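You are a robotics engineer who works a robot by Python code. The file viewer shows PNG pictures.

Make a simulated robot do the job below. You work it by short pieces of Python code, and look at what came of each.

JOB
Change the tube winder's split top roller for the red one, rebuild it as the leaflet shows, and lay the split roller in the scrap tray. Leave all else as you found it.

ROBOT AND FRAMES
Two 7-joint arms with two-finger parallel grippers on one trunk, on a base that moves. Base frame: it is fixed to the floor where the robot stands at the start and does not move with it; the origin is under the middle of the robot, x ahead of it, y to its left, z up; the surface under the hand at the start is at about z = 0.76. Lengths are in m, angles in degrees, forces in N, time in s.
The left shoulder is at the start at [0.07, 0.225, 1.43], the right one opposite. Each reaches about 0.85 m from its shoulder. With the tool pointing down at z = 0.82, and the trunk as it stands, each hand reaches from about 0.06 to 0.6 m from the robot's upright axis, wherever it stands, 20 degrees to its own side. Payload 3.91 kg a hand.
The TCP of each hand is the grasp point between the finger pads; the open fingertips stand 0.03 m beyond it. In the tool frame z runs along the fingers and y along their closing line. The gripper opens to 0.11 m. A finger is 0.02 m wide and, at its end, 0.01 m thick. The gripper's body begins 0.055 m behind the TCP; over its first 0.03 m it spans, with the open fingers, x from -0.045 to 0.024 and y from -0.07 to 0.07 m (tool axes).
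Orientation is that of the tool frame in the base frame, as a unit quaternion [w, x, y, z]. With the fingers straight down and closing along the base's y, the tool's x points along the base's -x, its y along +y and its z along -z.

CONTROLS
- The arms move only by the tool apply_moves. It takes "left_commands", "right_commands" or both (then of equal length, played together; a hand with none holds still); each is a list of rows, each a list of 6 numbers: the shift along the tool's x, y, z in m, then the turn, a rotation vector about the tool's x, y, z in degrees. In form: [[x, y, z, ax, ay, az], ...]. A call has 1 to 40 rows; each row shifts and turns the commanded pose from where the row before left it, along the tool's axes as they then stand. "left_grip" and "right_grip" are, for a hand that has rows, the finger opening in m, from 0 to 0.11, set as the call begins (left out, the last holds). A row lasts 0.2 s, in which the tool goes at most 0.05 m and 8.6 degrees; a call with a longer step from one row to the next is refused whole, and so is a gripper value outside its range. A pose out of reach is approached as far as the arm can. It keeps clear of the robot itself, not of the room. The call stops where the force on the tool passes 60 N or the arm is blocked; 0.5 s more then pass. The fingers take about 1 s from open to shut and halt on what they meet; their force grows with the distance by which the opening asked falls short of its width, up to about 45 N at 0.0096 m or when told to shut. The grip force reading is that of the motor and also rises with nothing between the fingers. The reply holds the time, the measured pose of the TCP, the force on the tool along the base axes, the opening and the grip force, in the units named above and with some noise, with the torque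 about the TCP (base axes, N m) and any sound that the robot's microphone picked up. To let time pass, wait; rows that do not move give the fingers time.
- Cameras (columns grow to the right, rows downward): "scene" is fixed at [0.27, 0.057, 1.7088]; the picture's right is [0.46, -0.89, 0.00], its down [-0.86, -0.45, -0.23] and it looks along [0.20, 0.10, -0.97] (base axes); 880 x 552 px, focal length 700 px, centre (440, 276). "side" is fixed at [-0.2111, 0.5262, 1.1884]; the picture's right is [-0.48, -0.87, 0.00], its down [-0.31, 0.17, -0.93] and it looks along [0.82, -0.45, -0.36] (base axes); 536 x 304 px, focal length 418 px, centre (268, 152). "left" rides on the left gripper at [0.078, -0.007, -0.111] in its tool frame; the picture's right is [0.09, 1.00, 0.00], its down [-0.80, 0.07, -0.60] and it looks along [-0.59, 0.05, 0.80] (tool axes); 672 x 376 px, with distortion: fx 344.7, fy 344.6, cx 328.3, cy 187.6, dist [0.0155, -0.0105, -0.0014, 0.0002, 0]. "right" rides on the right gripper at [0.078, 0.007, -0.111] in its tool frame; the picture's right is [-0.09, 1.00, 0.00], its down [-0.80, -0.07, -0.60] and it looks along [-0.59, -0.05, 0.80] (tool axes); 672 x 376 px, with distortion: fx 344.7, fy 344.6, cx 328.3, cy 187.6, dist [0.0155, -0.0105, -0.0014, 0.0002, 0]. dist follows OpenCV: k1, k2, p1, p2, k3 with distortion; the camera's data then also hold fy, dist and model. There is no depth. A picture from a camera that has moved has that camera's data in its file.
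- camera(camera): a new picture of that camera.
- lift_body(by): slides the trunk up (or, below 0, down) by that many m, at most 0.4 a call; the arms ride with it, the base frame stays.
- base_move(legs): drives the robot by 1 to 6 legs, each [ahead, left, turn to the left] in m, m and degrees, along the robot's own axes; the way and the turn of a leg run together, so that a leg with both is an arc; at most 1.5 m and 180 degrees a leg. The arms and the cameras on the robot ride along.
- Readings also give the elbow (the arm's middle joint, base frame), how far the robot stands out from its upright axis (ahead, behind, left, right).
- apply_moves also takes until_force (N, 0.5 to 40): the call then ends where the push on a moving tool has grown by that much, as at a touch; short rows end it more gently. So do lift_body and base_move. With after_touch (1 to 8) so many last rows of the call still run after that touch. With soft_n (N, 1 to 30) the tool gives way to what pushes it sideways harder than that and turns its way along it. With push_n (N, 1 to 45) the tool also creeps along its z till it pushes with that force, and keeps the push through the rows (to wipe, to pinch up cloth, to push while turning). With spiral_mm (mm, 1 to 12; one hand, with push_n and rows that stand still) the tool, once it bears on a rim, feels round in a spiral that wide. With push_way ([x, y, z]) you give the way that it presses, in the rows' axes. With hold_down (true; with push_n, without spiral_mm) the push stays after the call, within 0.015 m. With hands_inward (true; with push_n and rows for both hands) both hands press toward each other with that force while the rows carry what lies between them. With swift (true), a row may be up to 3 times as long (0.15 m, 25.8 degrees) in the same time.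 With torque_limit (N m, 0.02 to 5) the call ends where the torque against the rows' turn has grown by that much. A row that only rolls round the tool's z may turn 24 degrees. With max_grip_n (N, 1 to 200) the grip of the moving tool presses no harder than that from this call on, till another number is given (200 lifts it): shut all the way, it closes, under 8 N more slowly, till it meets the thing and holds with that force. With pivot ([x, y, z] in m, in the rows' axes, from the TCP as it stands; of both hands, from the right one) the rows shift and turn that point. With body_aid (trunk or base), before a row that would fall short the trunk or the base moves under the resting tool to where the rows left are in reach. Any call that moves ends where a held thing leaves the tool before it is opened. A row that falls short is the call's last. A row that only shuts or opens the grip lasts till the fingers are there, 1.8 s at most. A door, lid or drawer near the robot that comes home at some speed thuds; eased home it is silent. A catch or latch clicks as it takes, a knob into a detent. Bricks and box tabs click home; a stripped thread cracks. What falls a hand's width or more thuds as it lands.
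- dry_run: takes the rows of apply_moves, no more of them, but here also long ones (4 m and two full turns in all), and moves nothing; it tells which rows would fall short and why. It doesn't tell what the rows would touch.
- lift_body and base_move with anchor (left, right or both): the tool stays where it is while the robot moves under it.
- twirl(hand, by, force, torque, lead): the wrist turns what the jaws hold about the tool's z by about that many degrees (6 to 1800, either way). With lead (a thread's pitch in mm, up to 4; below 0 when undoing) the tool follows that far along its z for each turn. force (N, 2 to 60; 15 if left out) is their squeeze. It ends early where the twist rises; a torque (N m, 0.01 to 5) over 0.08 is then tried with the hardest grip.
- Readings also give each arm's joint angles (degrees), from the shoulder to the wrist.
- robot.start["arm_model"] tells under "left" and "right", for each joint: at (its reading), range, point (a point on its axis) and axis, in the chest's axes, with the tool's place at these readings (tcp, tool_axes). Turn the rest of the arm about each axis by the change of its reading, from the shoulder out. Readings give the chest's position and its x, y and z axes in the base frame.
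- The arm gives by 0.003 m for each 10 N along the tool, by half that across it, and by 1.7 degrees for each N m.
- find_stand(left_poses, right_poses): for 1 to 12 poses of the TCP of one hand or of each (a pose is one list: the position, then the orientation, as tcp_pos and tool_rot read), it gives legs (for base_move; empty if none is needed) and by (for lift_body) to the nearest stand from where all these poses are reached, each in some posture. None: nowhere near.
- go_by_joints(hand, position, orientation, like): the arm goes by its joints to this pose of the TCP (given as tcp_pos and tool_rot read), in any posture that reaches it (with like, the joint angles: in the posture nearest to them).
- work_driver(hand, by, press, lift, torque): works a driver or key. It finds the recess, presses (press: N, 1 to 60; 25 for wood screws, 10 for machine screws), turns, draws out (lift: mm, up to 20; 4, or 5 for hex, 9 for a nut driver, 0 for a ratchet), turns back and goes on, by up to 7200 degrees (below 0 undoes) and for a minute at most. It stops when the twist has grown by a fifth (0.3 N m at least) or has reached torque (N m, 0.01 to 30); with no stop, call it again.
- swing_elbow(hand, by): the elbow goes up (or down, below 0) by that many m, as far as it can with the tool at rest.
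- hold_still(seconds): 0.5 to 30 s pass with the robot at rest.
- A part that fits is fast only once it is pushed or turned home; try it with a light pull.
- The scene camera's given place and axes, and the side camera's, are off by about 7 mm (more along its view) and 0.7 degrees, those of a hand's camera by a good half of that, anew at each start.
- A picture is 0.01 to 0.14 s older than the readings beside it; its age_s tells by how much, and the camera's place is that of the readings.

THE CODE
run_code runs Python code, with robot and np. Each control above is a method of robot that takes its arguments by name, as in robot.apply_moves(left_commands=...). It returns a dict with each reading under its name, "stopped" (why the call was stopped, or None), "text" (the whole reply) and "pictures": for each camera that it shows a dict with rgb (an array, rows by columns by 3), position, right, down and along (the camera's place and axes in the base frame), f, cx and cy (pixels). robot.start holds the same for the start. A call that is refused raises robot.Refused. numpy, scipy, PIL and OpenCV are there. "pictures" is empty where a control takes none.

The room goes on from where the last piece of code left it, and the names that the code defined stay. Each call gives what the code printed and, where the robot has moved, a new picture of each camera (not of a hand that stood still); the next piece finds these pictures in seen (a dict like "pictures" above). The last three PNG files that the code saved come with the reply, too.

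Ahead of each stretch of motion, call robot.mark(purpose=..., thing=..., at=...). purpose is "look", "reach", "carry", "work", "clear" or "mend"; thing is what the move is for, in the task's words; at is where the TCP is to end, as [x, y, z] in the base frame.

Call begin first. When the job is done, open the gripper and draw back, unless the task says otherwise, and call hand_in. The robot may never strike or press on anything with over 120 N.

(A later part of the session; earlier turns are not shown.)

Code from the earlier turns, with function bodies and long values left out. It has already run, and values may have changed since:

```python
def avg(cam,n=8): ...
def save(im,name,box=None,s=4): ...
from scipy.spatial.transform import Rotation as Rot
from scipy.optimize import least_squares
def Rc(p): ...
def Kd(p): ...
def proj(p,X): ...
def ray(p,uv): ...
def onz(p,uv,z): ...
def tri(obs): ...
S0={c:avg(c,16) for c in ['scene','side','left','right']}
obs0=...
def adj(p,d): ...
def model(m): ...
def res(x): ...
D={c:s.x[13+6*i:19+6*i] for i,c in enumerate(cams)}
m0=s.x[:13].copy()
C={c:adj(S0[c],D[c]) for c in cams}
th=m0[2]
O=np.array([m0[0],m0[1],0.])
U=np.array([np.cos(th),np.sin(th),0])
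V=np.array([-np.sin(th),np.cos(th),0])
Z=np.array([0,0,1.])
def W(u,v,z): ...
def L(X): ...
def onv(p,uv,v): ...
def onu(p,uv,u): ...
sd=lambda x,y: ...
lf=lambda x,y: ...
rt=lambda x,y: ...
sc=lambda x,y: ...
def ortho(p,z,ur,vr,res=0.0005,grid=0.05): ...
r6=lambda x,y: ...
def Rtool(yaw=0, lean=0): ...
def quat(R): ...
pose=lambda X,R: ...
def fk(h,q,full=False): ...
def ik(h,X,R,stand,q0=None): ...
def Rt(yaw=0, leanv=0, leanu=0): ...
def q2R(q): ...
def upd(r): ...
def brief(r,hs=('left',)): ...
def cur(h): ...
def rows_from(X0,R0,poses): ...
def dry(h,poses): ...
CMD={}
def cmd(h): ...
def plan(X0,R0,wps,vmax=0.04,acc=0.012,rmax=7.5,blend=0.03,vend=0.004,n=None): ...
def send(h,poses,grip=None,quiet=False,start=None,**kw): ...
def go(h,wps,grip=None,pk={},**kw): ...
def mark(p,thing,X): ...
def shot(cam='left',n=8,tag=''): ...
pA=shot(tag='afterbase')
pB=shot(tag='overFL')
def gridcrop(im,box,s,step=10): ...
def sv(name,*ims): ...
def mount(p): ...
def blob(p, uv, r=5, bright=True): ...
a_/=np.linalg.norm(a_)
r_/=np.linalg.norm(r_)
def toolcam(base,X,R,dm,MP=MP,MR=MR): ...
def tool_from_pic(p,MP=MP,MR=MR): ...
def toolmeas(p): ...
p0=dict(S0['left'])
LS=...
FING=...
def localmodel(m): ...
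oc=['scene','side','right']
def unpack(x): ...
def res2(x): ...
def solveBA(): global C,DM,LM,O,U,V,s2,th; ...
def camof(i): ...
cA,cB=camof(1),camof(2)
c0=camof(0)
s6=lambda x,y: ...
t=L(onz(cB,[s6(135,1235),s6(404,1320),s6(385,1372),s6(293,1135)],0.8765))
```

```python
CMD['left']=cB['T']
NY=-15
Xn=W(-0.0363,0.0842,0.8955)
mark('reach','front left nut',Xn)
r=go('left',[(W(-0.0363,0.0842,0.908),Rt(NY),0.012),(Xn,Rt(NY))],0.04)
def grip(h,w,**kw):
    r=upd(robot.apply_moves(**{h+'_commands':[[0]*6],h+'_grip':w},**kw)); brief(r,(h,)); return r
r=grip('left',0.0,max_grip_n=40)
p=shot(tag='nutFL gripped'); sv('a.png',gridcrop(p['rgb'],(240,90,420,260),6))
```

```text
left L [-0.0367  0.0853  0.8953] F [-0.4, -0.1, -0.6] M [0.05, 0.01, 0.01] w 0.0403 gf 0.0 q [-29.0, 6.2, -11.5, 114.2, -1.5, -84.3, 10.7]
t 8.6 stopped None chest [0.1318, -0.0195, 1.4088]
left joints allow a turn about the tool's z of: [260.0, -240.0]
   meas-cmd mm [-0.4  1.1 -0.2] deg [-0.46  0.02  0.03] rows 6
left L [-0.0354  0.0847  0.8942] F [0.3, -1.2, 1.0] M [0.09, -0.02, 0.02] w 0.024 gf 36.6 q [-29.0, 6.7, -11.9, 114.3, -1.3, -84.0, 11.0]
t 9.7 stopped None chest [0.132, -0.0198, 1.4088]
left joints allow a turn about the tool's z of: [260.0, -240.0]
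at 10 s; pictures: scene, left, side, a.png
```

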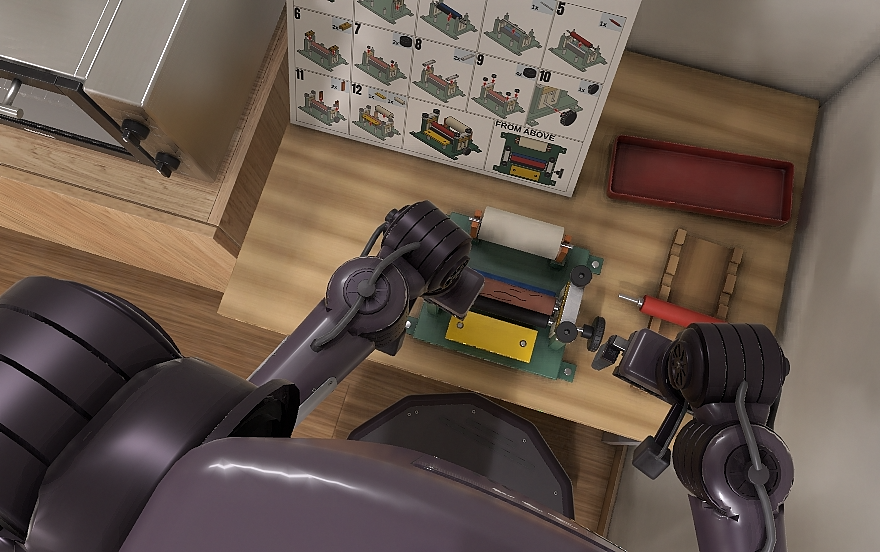

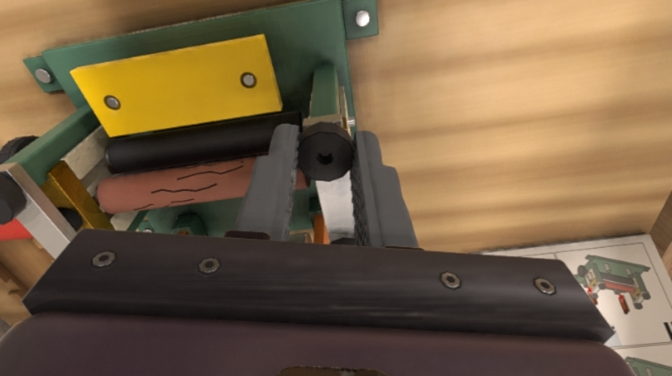

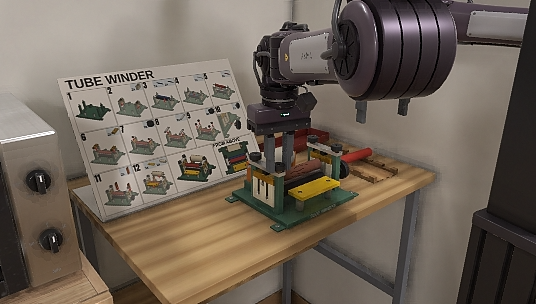

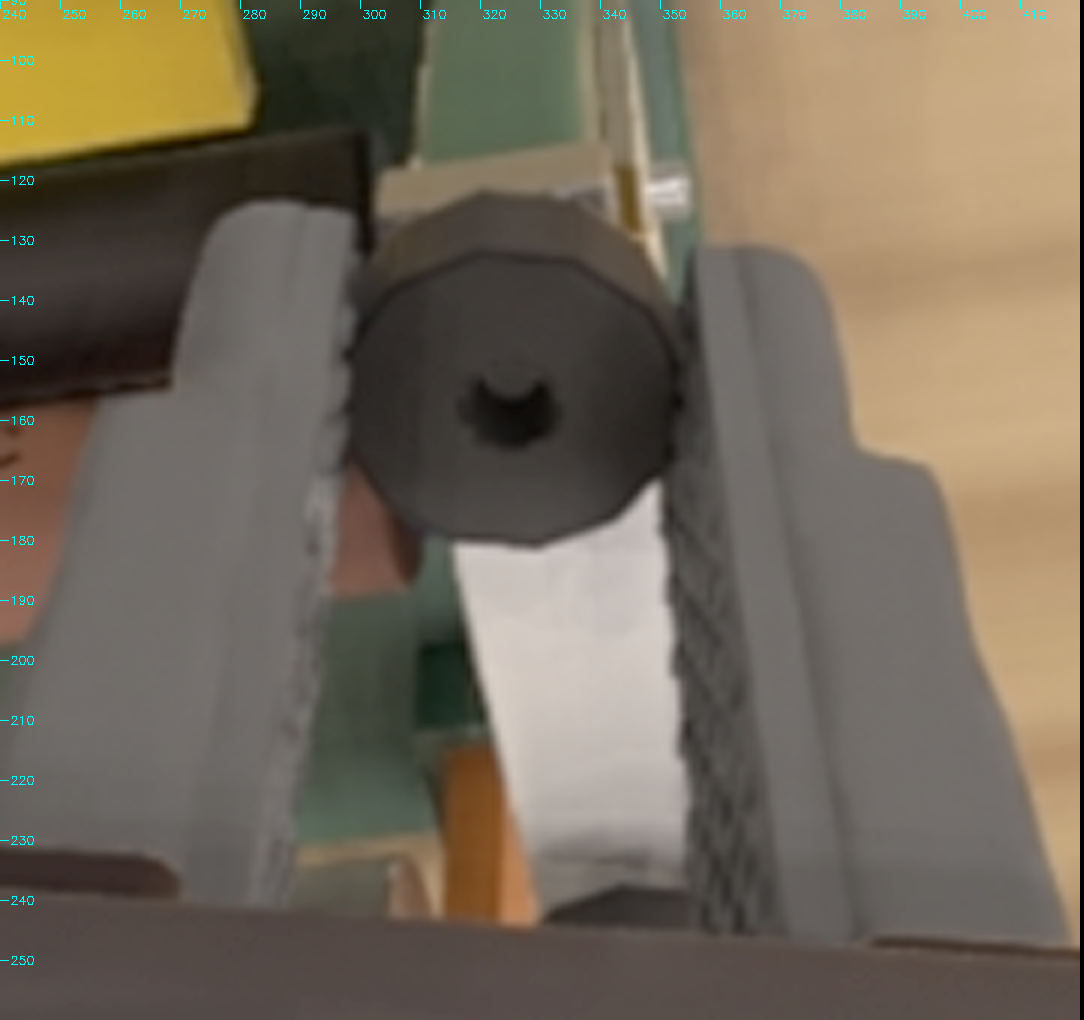

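```python
def detect(p,q,k):
    X=W(*LM[k]); uv=proj(q,X)[0]; d=(X-q['position'])@q['along']
    if d<0.05: return None
    im=p['rgb'].astype(float); H,Wd=im.shape[:2]; px=q['f']/d
    r0=0.0068*px if k[0]=='y' else 0.0066*px
    for it in range(4):
        if not(r0*0.8<uv[0]<Wd-r0*0.8 and r0*0.8<uv[1]<H-r0): return None
        R=int(r0+4); x0,y0=int(uv[0]),int(uv[1]); ys,xs=slice(max(0,y0-R),min(H,y0+R+1)),slice(max(0,x0-R),min(Wd,x0+R+1))
        c=im[ys,xs]; yy,xx=np.mgrid[ys,xs]+0.5
        # distances measured on the plane of the mark
        Pp=onz(q,np.c_[xx.ravel(),yy.ravel()],X[2]); Pc=onz(q,[uv],X[2])[0]; rr=(np.linalg.norm(Pp-Pc,axis=1)*px).reshape(xx.shape)
        f=(c[...,0]+c[...,1])/2-c[...,2] if k[0]=='y' else (c[...,1]-c[...,0])/(c.mean(2)+20)*100
        ring=(rr>r0*0.85)&(rr<r0*1.1); core=rr<r0*0.35
        if ring.sum()<4 or core.sum()<1: return None
        bg=np.median(f[ring]); fg=np.median(f[core])
        if k[0]=='y':
            if bg<50 or bg-fg<30: return None
            w=np.clip((bg-f)/(bg-fg)*2-0.5,0,1)
        else:
            if bg<6 or bg-fg<6: return None
            g=c[...,0]; gb,gf=np.median(g[ring]),np.median(g[core])
            if gf-gb<12 and it>0: return None
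            w=np.clip((g-gb)/max(gf-gb,12)*2-0.4,0,1)
        w=w*(rr<r0*(1.1 if it==0 else 0.92))
        if w.sum()<3: return None
        uv=np.array([(w*xx).sum(),(w*yy).sum()])/w.sum()
    good=(f[ring]>bg*0.4).mean()
    return uv if good>0.85 else None
def pnp(p,extra={},verbose=True,skip=(),prior=None,sp=0.0007):
    X,R=prior or toolmeas(p); q=toolcam(p,X,R,DM); ob={}
    for k in('bBL','bBR','bFL','bFR','yL','yR'):
        if k in skip: continue
        uv=detect(p,q,k)
        if uv is not None: ob[k]=uv
    ob.update(extra); ks=list(ob); P3=[W(*LM[k]) for k in ks]; P2=np.array([ob[k] for k in ks])
    def f(d):
        q=toolcam(p,X+d[:3],Rot.from_rotvec(d[3:]).as_matrix()@R,DM)
        return np.r_[((proj(q,P3)-P2)/0.4).ravel() if ks else [],d[:3]/sp,d[3:]/np.radians(0.12)]
    s=least_squares(f,np.zeros(6),x_scale=0.01,loss='soft_l1',f_scale=2); d=s.x
    X2,R2=X+d[:3],Rot.from_rotvec(d[3:]).as_matrix()@R
    q=toolcam(p,X2,R2,DM); q['T']=(X2,R2); q['ob']=ob
    if verbose: print('pnp',L(X2),'d mm',((L(X2)-L(X))*1e3).round(1),'rot',np.degrees(d[3:]).round(2),ks,'res px',(s.fun[:-6]*0.4).round(1),'| true-cmd mm',((L(X2)-L(cmd('left')[0]))*1e3).round(1),np.degrees(Rot.from_matrix(R2@cmd('left')[1].T).as_rotvec()).round(2))
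    return q
pnp(pB); qN=pnp(p); pN1=p
print('nut top',L(onz(qN,[(325,156.8)],0.8765)))
mark('work','front left nut',W(-0.0363,0.0842,0.92))
X0,R0=cmd('left')
r=send('left',[(X0+Z*0.002*(i+1),R0) for i in range(5)]+[(X0+Z*(0.01+0.004*(i+1)),R0) for i in range(3)],until_force=12)
```

```text
pnp [-0.037   0.0803  0.9272] d mm [ 0.2 -0.8  0.2] rot [-0.05  0.01 -0.06] ['bBL', 'bBR', 'bFL', 'yL', 'yR'] res px [-0.1  0.  -0.1 -0.2  0.1 -0.  -0.   0.1 -0.1  0.1] | true-cmd mm [-0.7 -3.9 31.7] [ 0.23  0.24 14.6 ]
pnp [-0.0356  0.084   0.8951] d mm [ 0.1 -1.1  0.2] rot [-0.03 -0.   -0.02] ['bFL', 'bFR', 'yL', 'yR'] res px [-0.2 -0.   0.2 -0.2  0.2  0.1 -0.4  0.1] | true-cmd mm [ 0.7 -0.2 -0.4] [-0.29 -0.52  0.19]
nut top [[-0.0369  0.0841  0.8765]]
left L [-0.0355  0.0847  0.8943] F [1.4, -2.8, -0.5] M [0.15, -0.05, -0.05] w 0.024 gf 36.9 q [-29.1, 6.8, -11.9, 114.4, -1.3, -83.9, 11.0]
t 11.1 stopped stopped in row 4 (left hand): the force on the tool changed by as much as was asked; the commanded pose now lies on the row's line, as far along as the tool got chest [0.1325, -0.0199, 1.4088]
left joints allow a turn about the tool's z of: [260.0, -240.0] | stopped in row 4 (left hand): the force on the tool changed by as much as was asked; the commanded pose now lies on the row's line, as far along as the tool got
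   meas-cmd mm [  0.8   0.5 -23.2] deg [-0.25 -0.56  0.03] rows 8
at 11 s; pictures: scene, side
```

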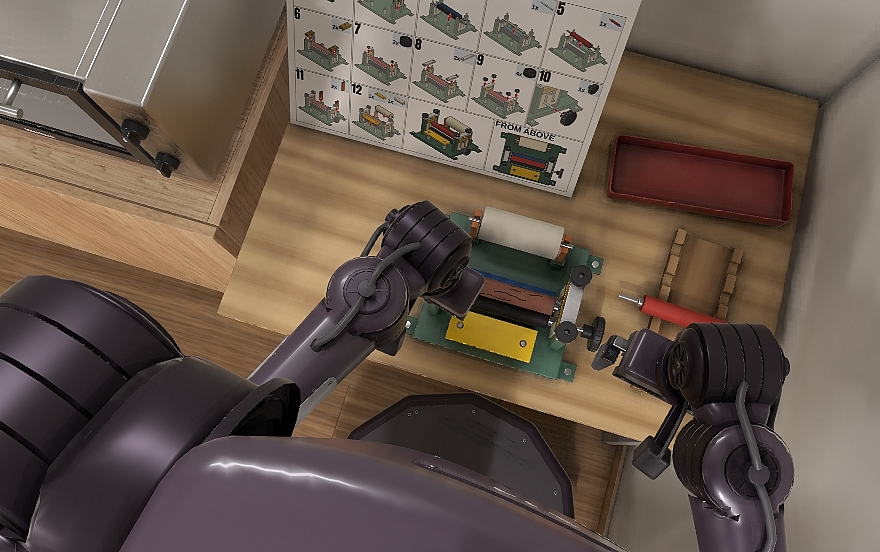

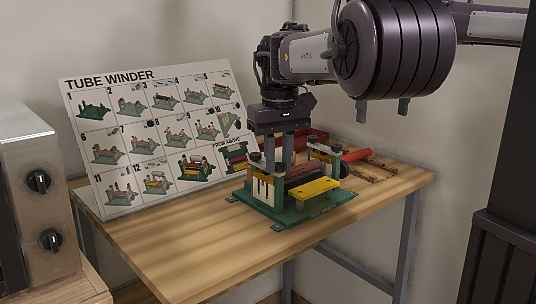

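```python
mark('work','front left nut',W(-0.0363,0.0842,0.8955))
CMD['left']=(qN['T'][0],qN['T'][1])
X0,R0=CMD['left']
rz=lambda R,a:Rot.from_rotvec(Z*np.radians(a)).as_matrix()@R
angs=np.cumsum([4,6,8,10,12,12,12,12,12,12,10,6,4])
r=send('left',[(X0,rz(R0,a)) for a in angs],torque_limit=0.6)
p=shot(tag='nutFL turned'); q=pnp(p); print(angs[-1]); sv('a.png',gridcrop(p['rgb'],(240,90,420,260),5),gridcrop(pN1['rgb'],(240,90,420,260),5))
```

```text
left L [-0.0368  0.0861  0.8957] F [-3.6, 1.3, -0.1] M [0.07, 0.01, -0.01] w 0.0239 gf 35.7 q [-22.3, 7.2, -25.2, 110.1, 57.8, -85.6, 85.0]
t 14.0 stopped None chest [0.1303, -0.0189, 1.4095]
left joints allow a turn about the tool's z of: [360.0, -110.0]
   meas-cmd mm [-1.2  2.   0.6] deg [0.06 0.39 0.51] rows 13
pnp [-0.0358  0.0847  0.8959] d mm [ 1.7 -1.4 -0.5] rot [-0.08 -0.04 -0.09] ['bBL', 'yL'] res px [ 0.  -0.3 -0.1  0. ] | true-cmd mm [-0.2  0.6  0.8] [0.03 0.37 0.43]
120
at 14 s; pictures: scene, left, side, a.png
```

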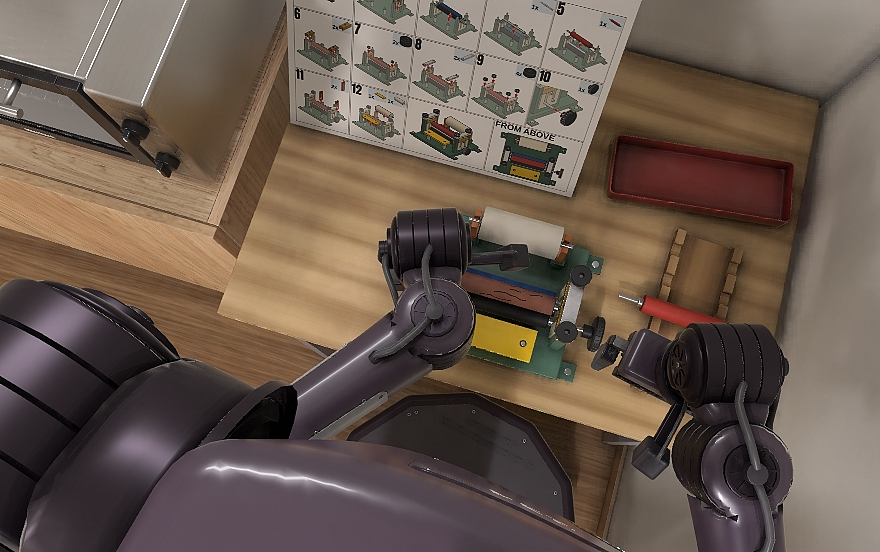

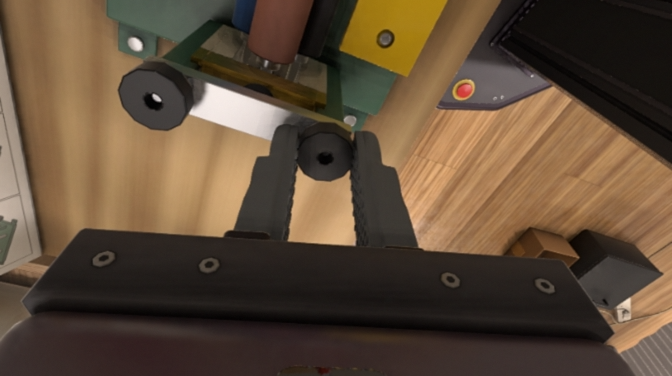

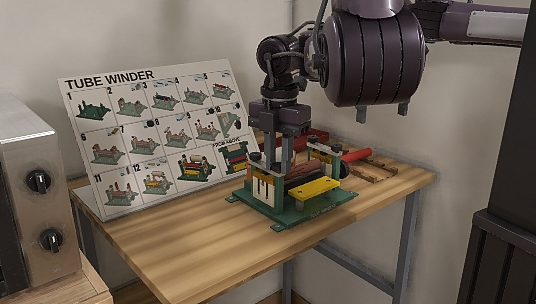

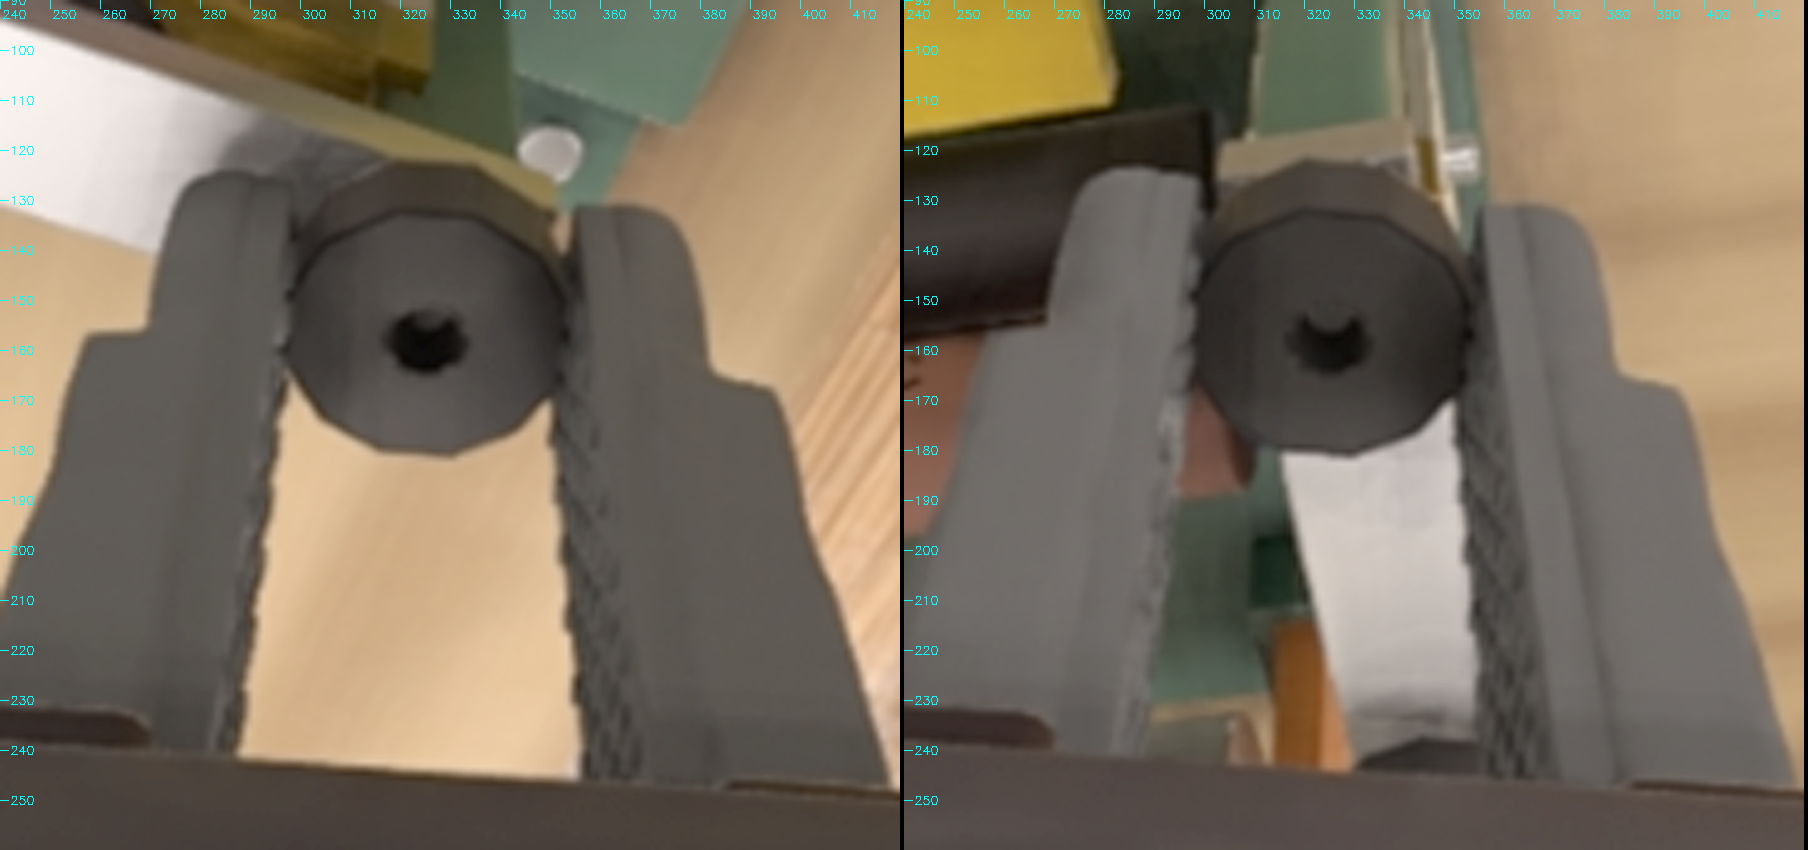

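```python
mark('work','front left nut',W(-0.0363,0.0842,0.905))
r=upd(robot.twirl(hand='left',by=-1800,force=20,lead=-2.2)); print(r['text']); CMD['left']=cur('left')
p=shot(tag='nutFL twirled'); q=pnp(p); sv('a.png',gridcrop(p['rgb'],(240,90,420,260),5))
```

```text
t: 85.8
left_tcp_pos: [0.4194, 0.1489, 0.9006]
left_tool_rot: [-0.005, 0.97, 0.242, -0.003]
left_force: [0.1, 0.7, -0.5]
left_mean force: [0.41, 0.02, 0.55]
left_moment: [-0.01, 0.0, 0.0]
left_grip_width: 0.0376
left_grip_force: 0.1
left_joint angles: [-16.7, 6.9, -29.7, 107.1, 84.3, -87.3, 154.0]
left_elbow: [0.1305, 0.2335, 1.1212]
right_tcp_pos: [0.4271, -0.1168, 0.9599]
right_tool_rot: [-0.001, 0.0, 1.0, 0.0]
right_force: [0.0, -0.5, 0.6]
right_mean force: [-0.23, -0.14, 0.08]
right_moment: [0.0, -0.02, -0.01]
right_grip_width: 0.1097
right_grip_force: 0.0
right_joint angles: [-19.6, 12.3, -29.4, 120.0, 5.0, -97.1, 26.7]
right_elbow: [0.1141, -0.2977, 1.1239]
trunk travel left (down, up): [-0.905, 0.035]
robot x, y, heading: [0.1282, -0.017, -0.2]
stands out: [0.383, 0.265, 0.316, 0.348]
chest position: [0.132, -0.0191, 1.4107]
chest axes: [[1.0, 0.0, -0.0016], [0.0, 1.0, 0.0], [0.0016, 0.0, 1.0]]
fingers rolled: -990.0
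strokes: 7
pnp [-0.0355  0.084   0.9012] d mm [ 1.6 -0.5 -0.5] rot [-0.04 -0.12 -0.08] ['bFL', 'yR'] res px [ 0.3 -0.5 -0.1  0.2] | true-cmd mm [ 1.6 -0.6  0.6] [-0.1  -0.16 -0.05]
at 86 s; pictures: scene, left, side, a.png
```

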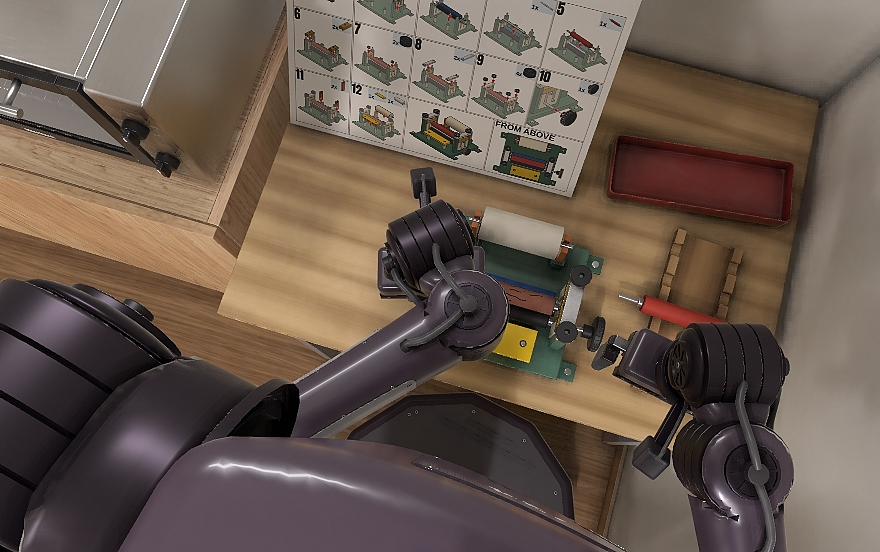

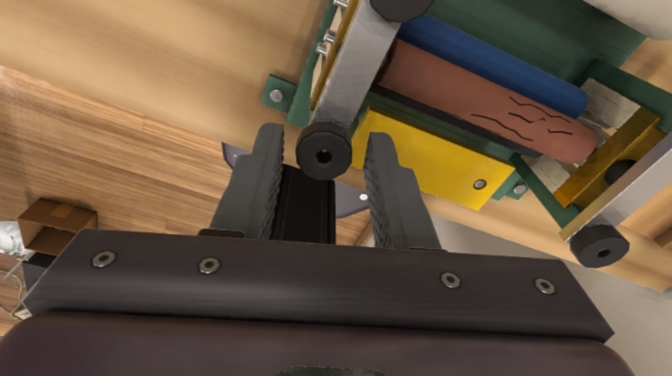

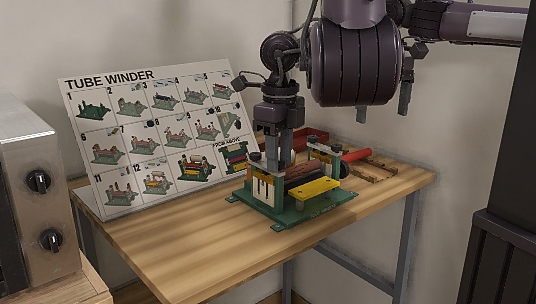

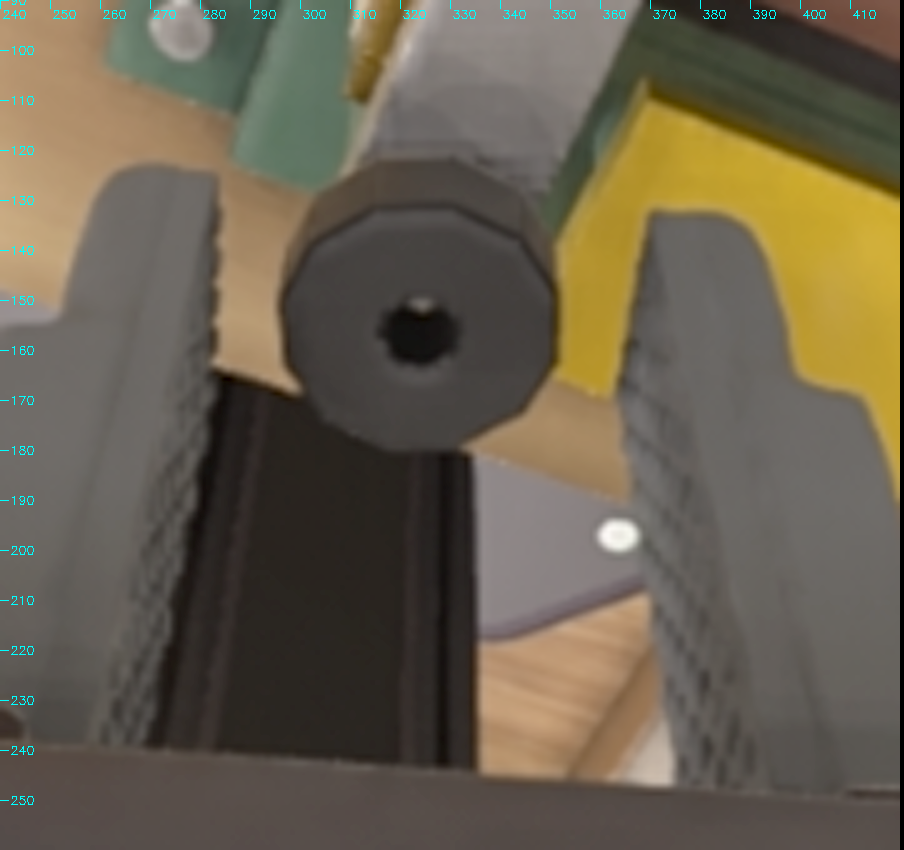

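```python
import time
print('nut top z, from u',L(onu(q,[(323.7,155.5)],-0.0366)))
for z in(0.880,0.881,0.882,0.883): print(z,L(onz(q,[(323.7,155.5),(295.8,153),(351.5,157.5)],z)))
print('stud back edge',L(onz(q,[(324.5,152.2)],0.873)))
X0,R0=q['T']; print('yaw',np.degrees(np.arctan2(-(R0[:,0]@V),-(R0[:,0]@U))))
for tot in(360,420,480):
    print(tot,dry('left',[(cur('left')[0],rz(cur('left')[1],-a)) for a in np.arange(20,tot+1,20)]))
ps=shot('side',16); sv('a.png',gridcrop(ps['rgb'],(245,135,305,195),14),gridcrop(S0['side']['rgb'],(245,135,305,195),14))
```

```text
nut top z, from u [[-0.0366  0.0844  0.8776]]
0.88 [[-0.0352  0.0849  0.88  ]
 [-0.0388  0.0968  0.88  ]
 [-0.0314  0.0731  0.88  ]]
0.881 [[-0.0347  0.0851  0.881 ]
 [-0.0382  0.0969  0.881 ]
 [-0.0309  0.0734  0.881 ]]
0.882 [[-0.0341  0.0854  0.882 ]
 [-0.0376  0.097   0.882 ]
 [-0.0303  0.0737  0.882 ]]
0.883 [[-0.0335  0.0856  0.883 ]
 [-0.037   0.0972  0.883 ]
 [-0.0298  0.074   0.883 ]]
stud back edge [[-0.0374  0.0838  0.873 ]]
yaw -162.99572300228505
360 every row is in reach
420 every row is in reach
480 left hand would fall short: row 24 (row 24: joint 5, 7 at its end (1 is at the shoulder); short by 0.001 m and 7.0 degrees; another posture of the arm reaches the last pose; with body_aid the robot looks for a place from which the rows are in reach)
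at 86 s; pictures: scene, side, a.png
```

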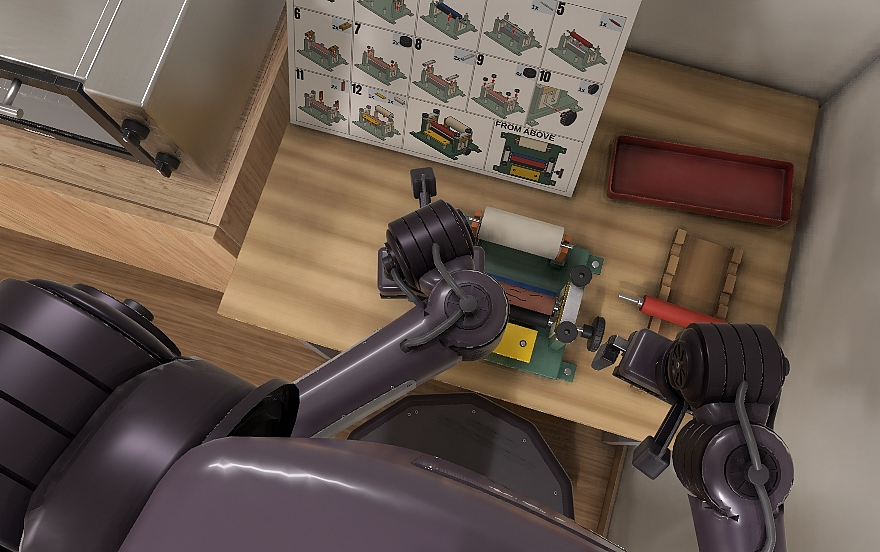

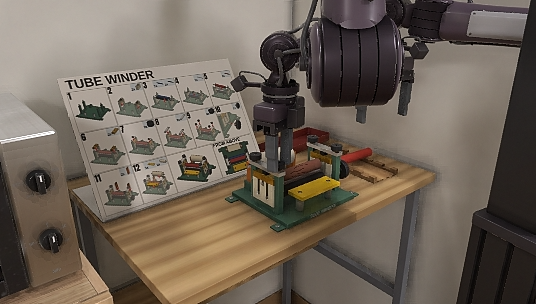

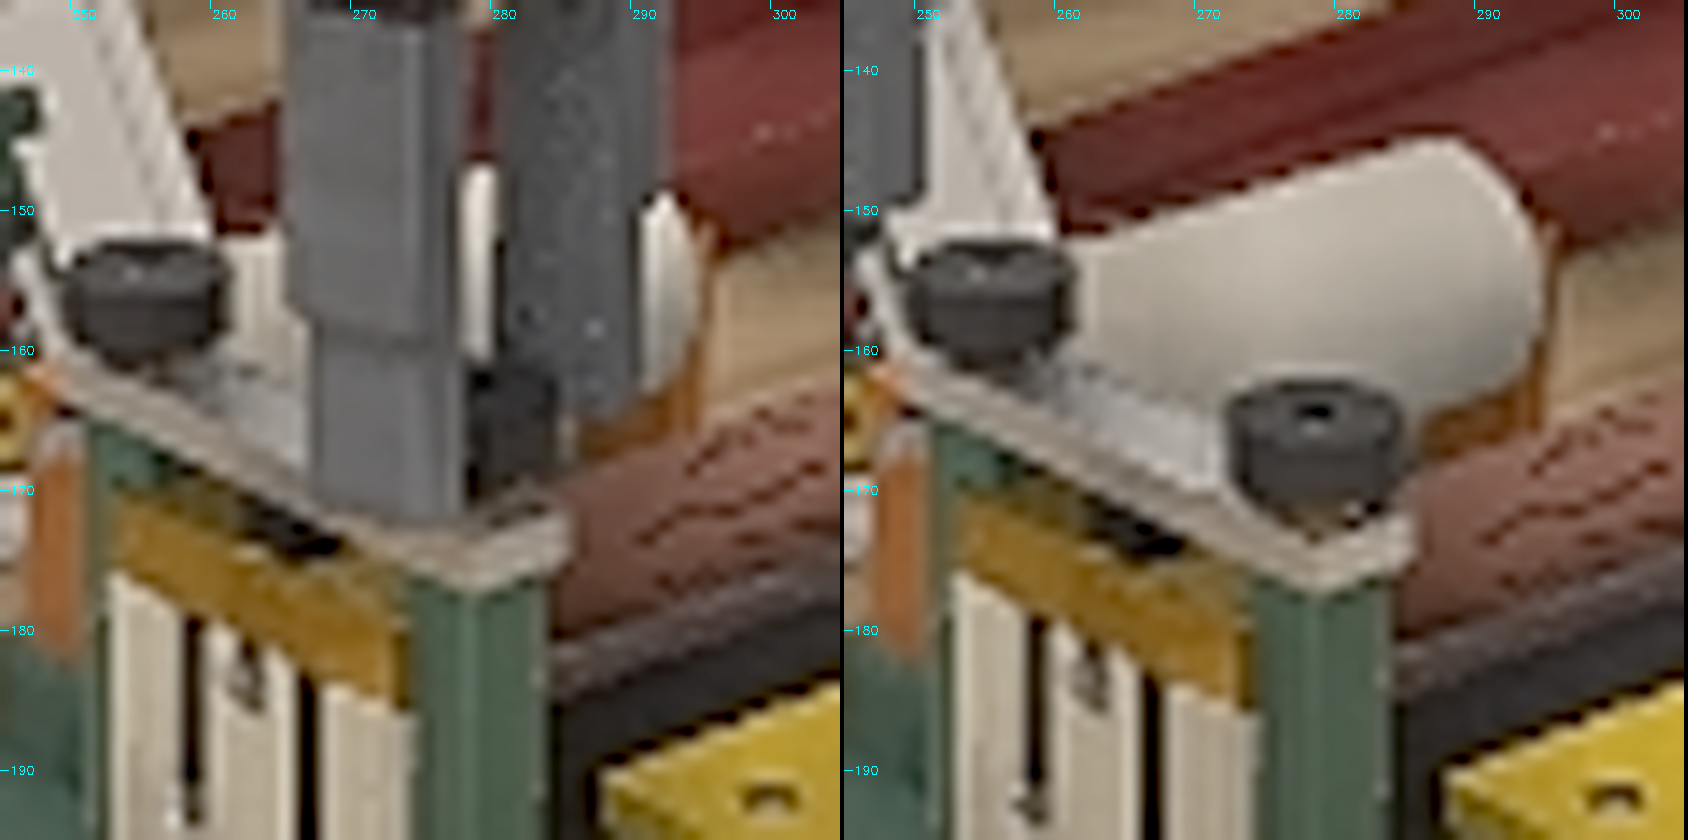

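```python
def yawof(R): return np.degrees(np.arctan2(-(R[:,0]@V),-(R[:,0]@U)))
def easeangles(tot,mx=23):
    n=int(np.ceil(abs(tot)/mx))+2
    w=np.ones(n); w[0]=w[-1]=0.33; 
    if n>3: w[1]=w[-2]=0.7
    while abs(tot)/w.sum()>mx: w=np.r_[w[:2],1,w[2:]]
    return np.cumsum(w)/w.sum()*tot
def roll(h,tot,dz=0,grip=None,still=0,dxy=np.zeros(3),mx=23,**kw):
    """turn about the vertical by tot (CCW from above +), rising by dz"""
    X0,R0=cmd(h); a=easeangles(tot,mx)
    poses=[(X0+(Z*dz+dxy)*b/tot,rz(R0,b)) for b in a]; poses+=[poses[-1]]*still
    return send(h,poses,grip,**kw)
def mf(r,h='left'): return np.array(r.get(h+'_mean force',r[h+'_force']))
t0=time.time()
CMD['left']=q['T']
mark('work','front left nut',W(-0.0363,0.0842,0.899))
r=roll('left',-420,dz=-0.0035,grip=0.036)
r=grip('left',0.0,max_grip_n=30)
r=roll('left',420,dz=0.0009+0.0015,still=2); print(mf(r))
p=shot(tag='nutFL s1'); q=pnp(p); sv('a.png',gridcrop(p['rgb'],(270,100,380,200),10)); print(time.time()-t0)
```

```text
left L [-0.0369  0.0861  0.8965] F [0.2, 0.5, 0.0] M [-0.03, 0.01, 0.02] w 0.0366 gf 0.1 q [-20.4, 6.6, -2.1, 109.2, -70.4, -84.7, -137.4]
t 90.8 stopped None chest [0.1318, -0.0198, 1.4097]
left joints allow a turn about the tool's z of: [50.0, -360.0]
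   meas-cmd mm [-1.5  2.1 -1.2] deg [-0.02  0.04 -0.01] rows 21
left L [-0.0371  0.0856  0.8961] F [0.7, 0.1, 1.4] M [0.01, -0.04, 0.0] w 0.0249 gf 26.2 q [-20.3, 6.4, -2.0, 108.9, -70.5, -84.9, -137.4]
t 91.8 stopped None chest [0.1315, -0.02, 1.4098]
left joints allow a turn about the tool's z of: [50.0, -360.0]
left L [-0.037   0.0848  0.9003] F [0.3, 1.1, -0.6] M [-0.01, -0.01, -0.02] w 0.0248 gf 25.9 q [-19.3, 6.8, -27.9, 108.7, 73.9, -86.4, 162.5]
t 96.5 stopped None chest [0.1314, -0.0199, 1.4104]
left joints allow a turn about the tool's z of: [360.0, -20.0]
   meas-cmd mm [-1.5  0.8  0.2] deg [ 0.01  0.02 -0.2 ] rows 23
[ 0.55 -0.04  0.02]
pnp [-0.0359  0.0844  0.9   ] d mm [ 1.4 -0.3 -0.8] rot [-0.01 -0.1  -0.05] ['bFL', 'yR'] res px [ 0.3 -0.3 -0.1  0.1] | true-cmd mm [-0.5  0.4 -0.1] [-0.02  0.   -0.17]
19.50231695175171
at 97 s; pictures: scene, left, side, a.png
```

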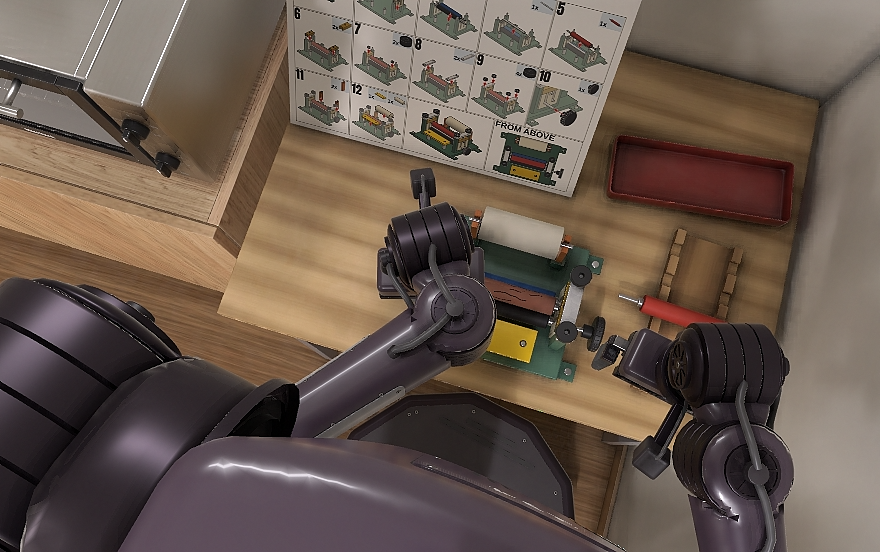

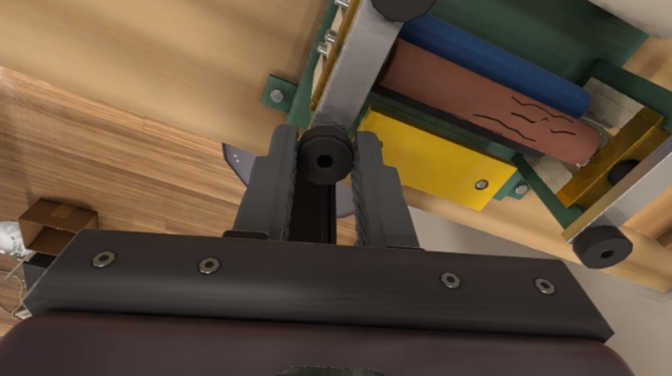

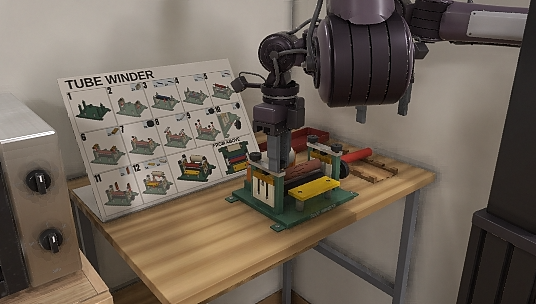

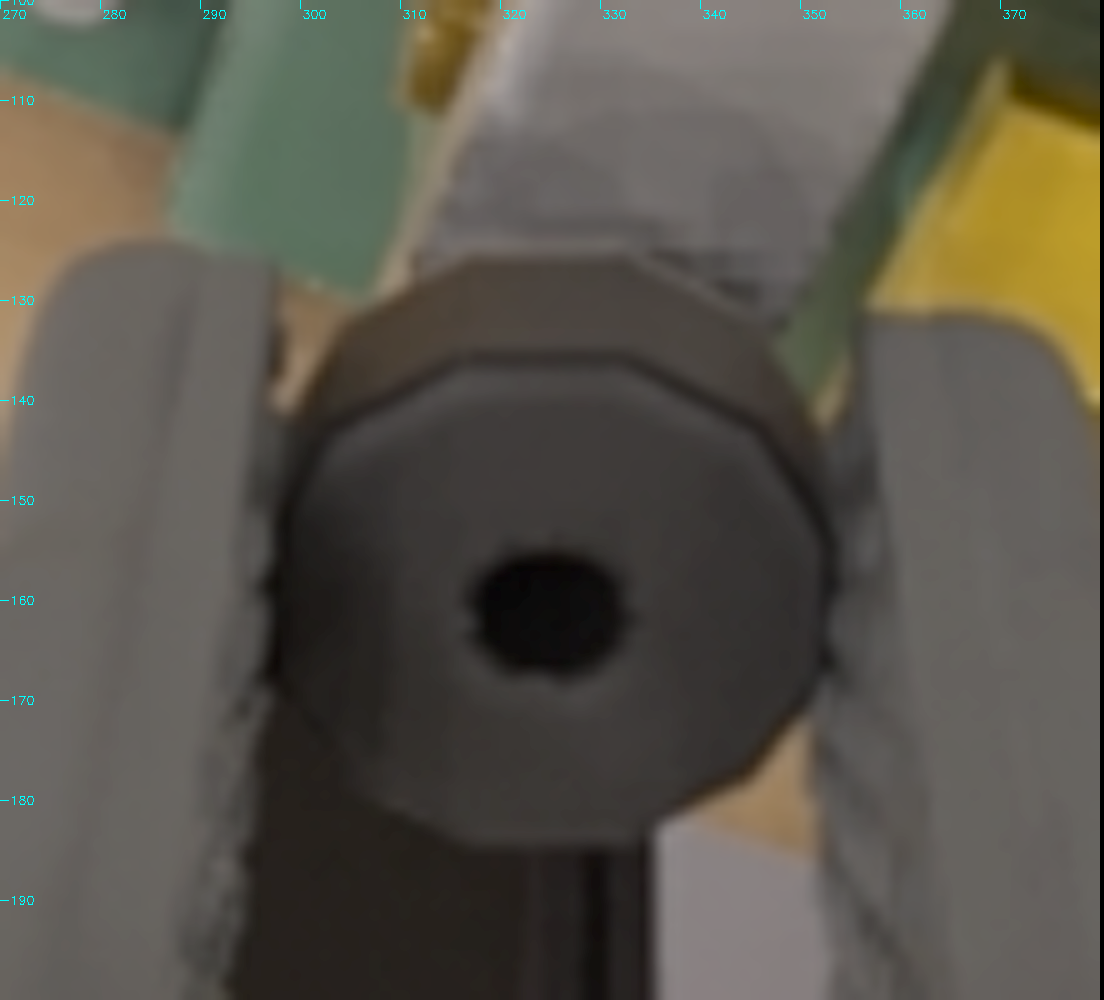

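```python
CMD['left']=q['T']; X0,R0=cmd('left')
mark('carry','front left nut',X0+Z*0.02)
r=send('left',[(X0+Z*z,R0) for z in (0.003,0.007,0.012,0.017,0.02)],until_force=8)
p=shot(tag='nutFL lifted'); q=pnp(p); sv('a.png',gridcrop(p['rgb'],(270,80,380,200),8))
ps=shot('side',16); sv('b.png',gridcrop(ps['rgb'],(245,135,305,195),14))
```

```text
left L [-0.0369  0.0839  0.9177] F [-0.5, -1.1, -0.1] M [0.03, 0.03, 0.0] w 0.0248 gf 25.3 q [-17.3, 15.0, -33.4, 112.8, 71.6, -92.4, 172.3]
t 98.0 stopped None chest [0.1312, -0.0197, 1.4101]
left joints allow a turn about the tool's z of: [360.0, 0.0]
   meas-cmd mm [-1.  -0.5 -2.3] deg [ 0.14  0.05 -0.14] rows 5
pnp [-0.0354  0.0845  0.919 ] d mm [ 1.2 -0.6  0.1] rot [-0.05 -0.09 -0.02] ['bFL', 'yR'] res px [ 0.1 -0.3  0.1  0.1] | true-cmd mm [ 0.5  0.1 -1. ] [-0.    0.01 -0.16]
at 98 s; pictures: scene, left, side, a.png, b.png
```

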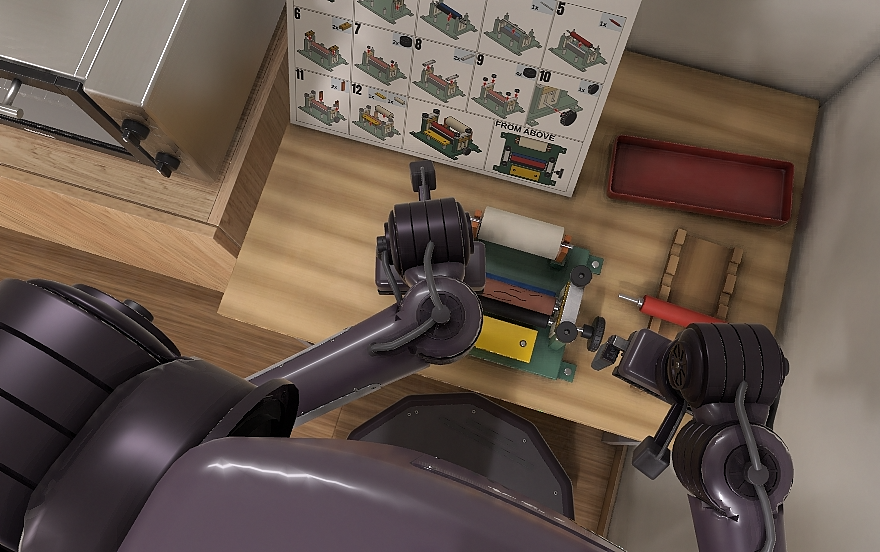

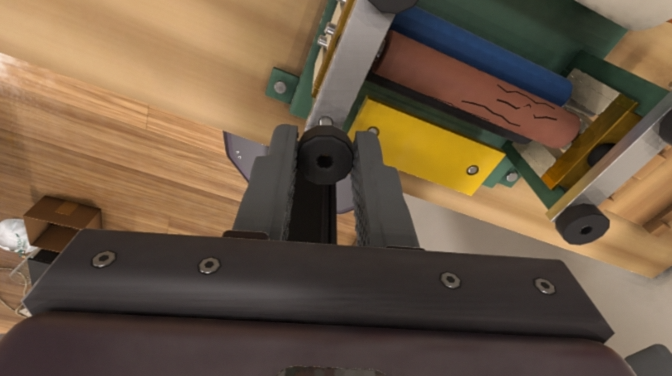

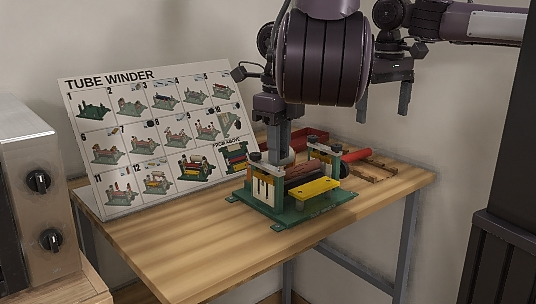

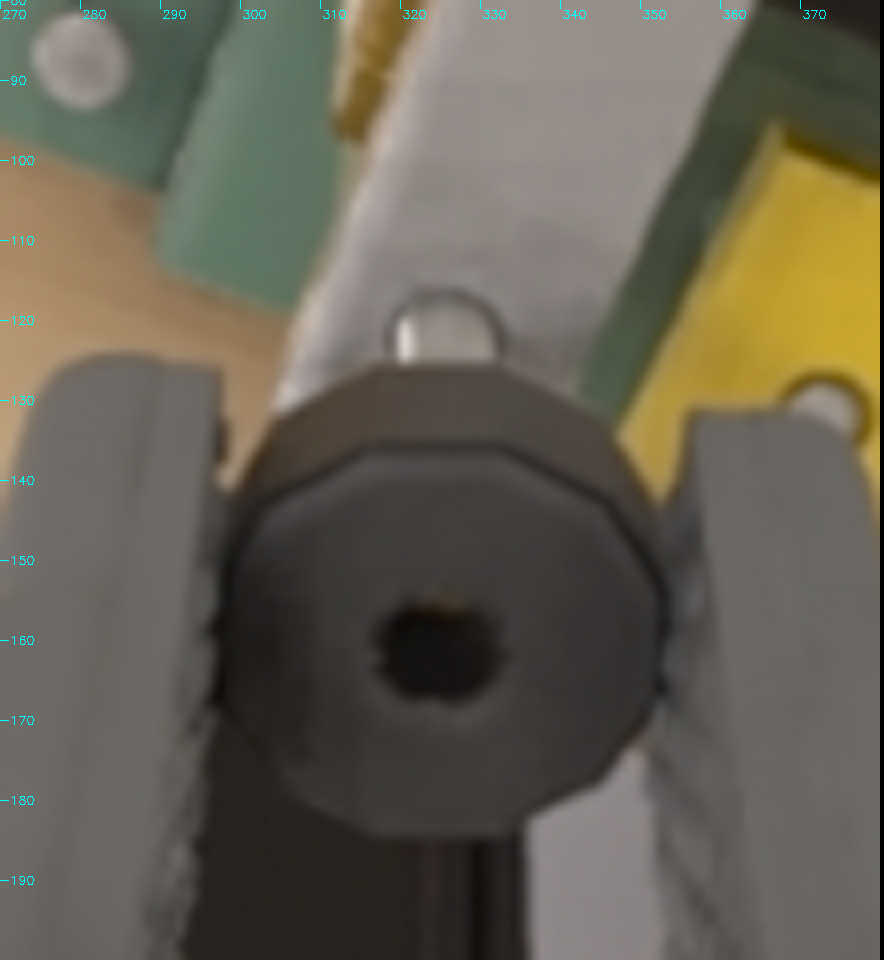

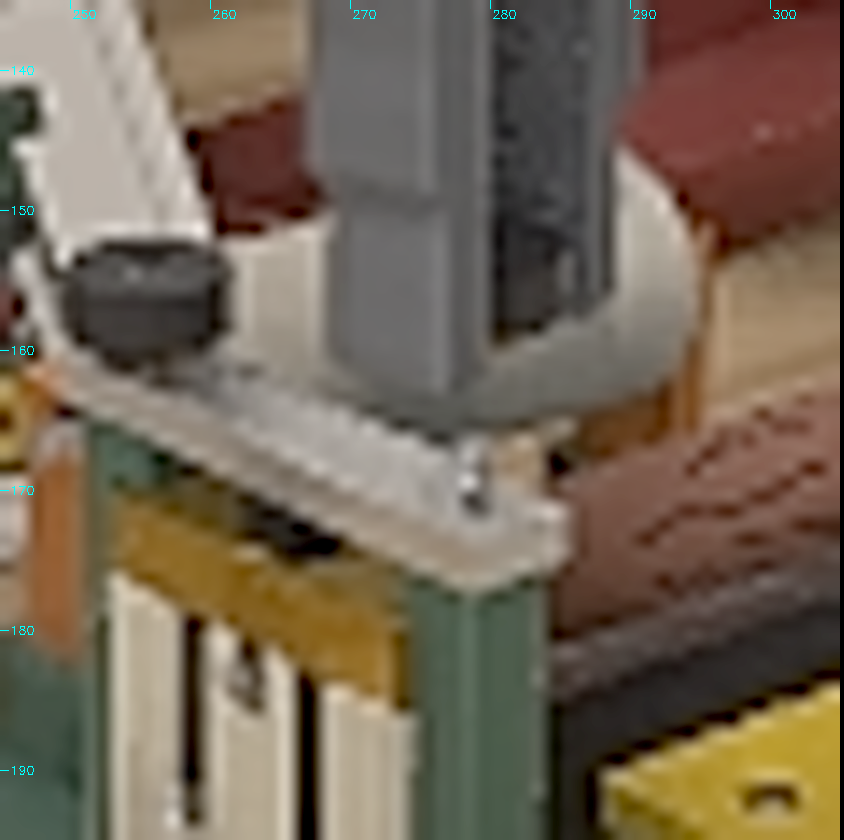

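```python
def plany(h,pts,dyaw=0,Rend=None,head=0,tail=2,mx=22,**pk):
    """position path through pts, with a turn about the vertical spread over the way"""
    X0,R0=cmd(h); wps=[(p[0],R0,p[1]) if isinstance(p,tuple) else (p,R0) for p in pts]
    P=plan(X0,R0,wps,**pk); need=len(easeangles(dyaw,mx))+head+tail if abs(dyaw)>1 else 0
    N=max(len(P),need)
    if N>len(P): P=plan(X0,R0,wps,n=N,**pk)
    n=max(1,N-head-tail); w=np.ones(n)
    if n>1: w[0]=w[-1]=0.33
    if n>3: w[1]=w[-2]=0.7
    f=np.r_[np.zeros(head),np.cumsum(w)/w.sum(),np.ones(N)][:N]; f[-1]=1
    corr=np.zeros(3) if Rend is None else Rot.from_matrix(Rend@rz(R0,dyaw).T).as_rotvec()
    return [(P[i][0],Rot.from_rotvec(corr*f[i]).as_matrix()@rz(R0,dyaw*f[i])) for i in range(N)]
def touch(h,dist,f=3,step=0.002,d=-Z,**kw):
    X0,R0=cmd(h); n=int(np.ceil(dist/step))
    r=send(h,[(X0+d*dist*(i+1)/n,R0) for i in range(n)],until_force=f,**kw)
    if r['stopped']:
        s=np.clip((cur(h)[0]-X0)@d,0,dist); CMD[h]=(X0+d*s,R0)
    return r
CMD['left']=q['T']
PK={'nFL':(-0.062,0.18),'nBL':(0.046,0.18),'nFR':(-0.026,0.18),'nBR':(0.010,0.18)}
u,v=PK['nFL']
P=plany('left',[(W(-0.045,0.172,0.925),0.04),W(u,v,0.86),W(u,v,0.80)],-197,tail=3)
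print(len(P),dry('left',P))
mark('carry','front left nut',W(u,v,0.791))
try:
    r=send('left',P)
    r=touch('left',0.016)
except robot.Refused as e: print('refused',e)
```

```text
14 every row is in reach
refused row 2 steps farther than a row can; nothing moved
at 98 s; pictures: scene, side
```

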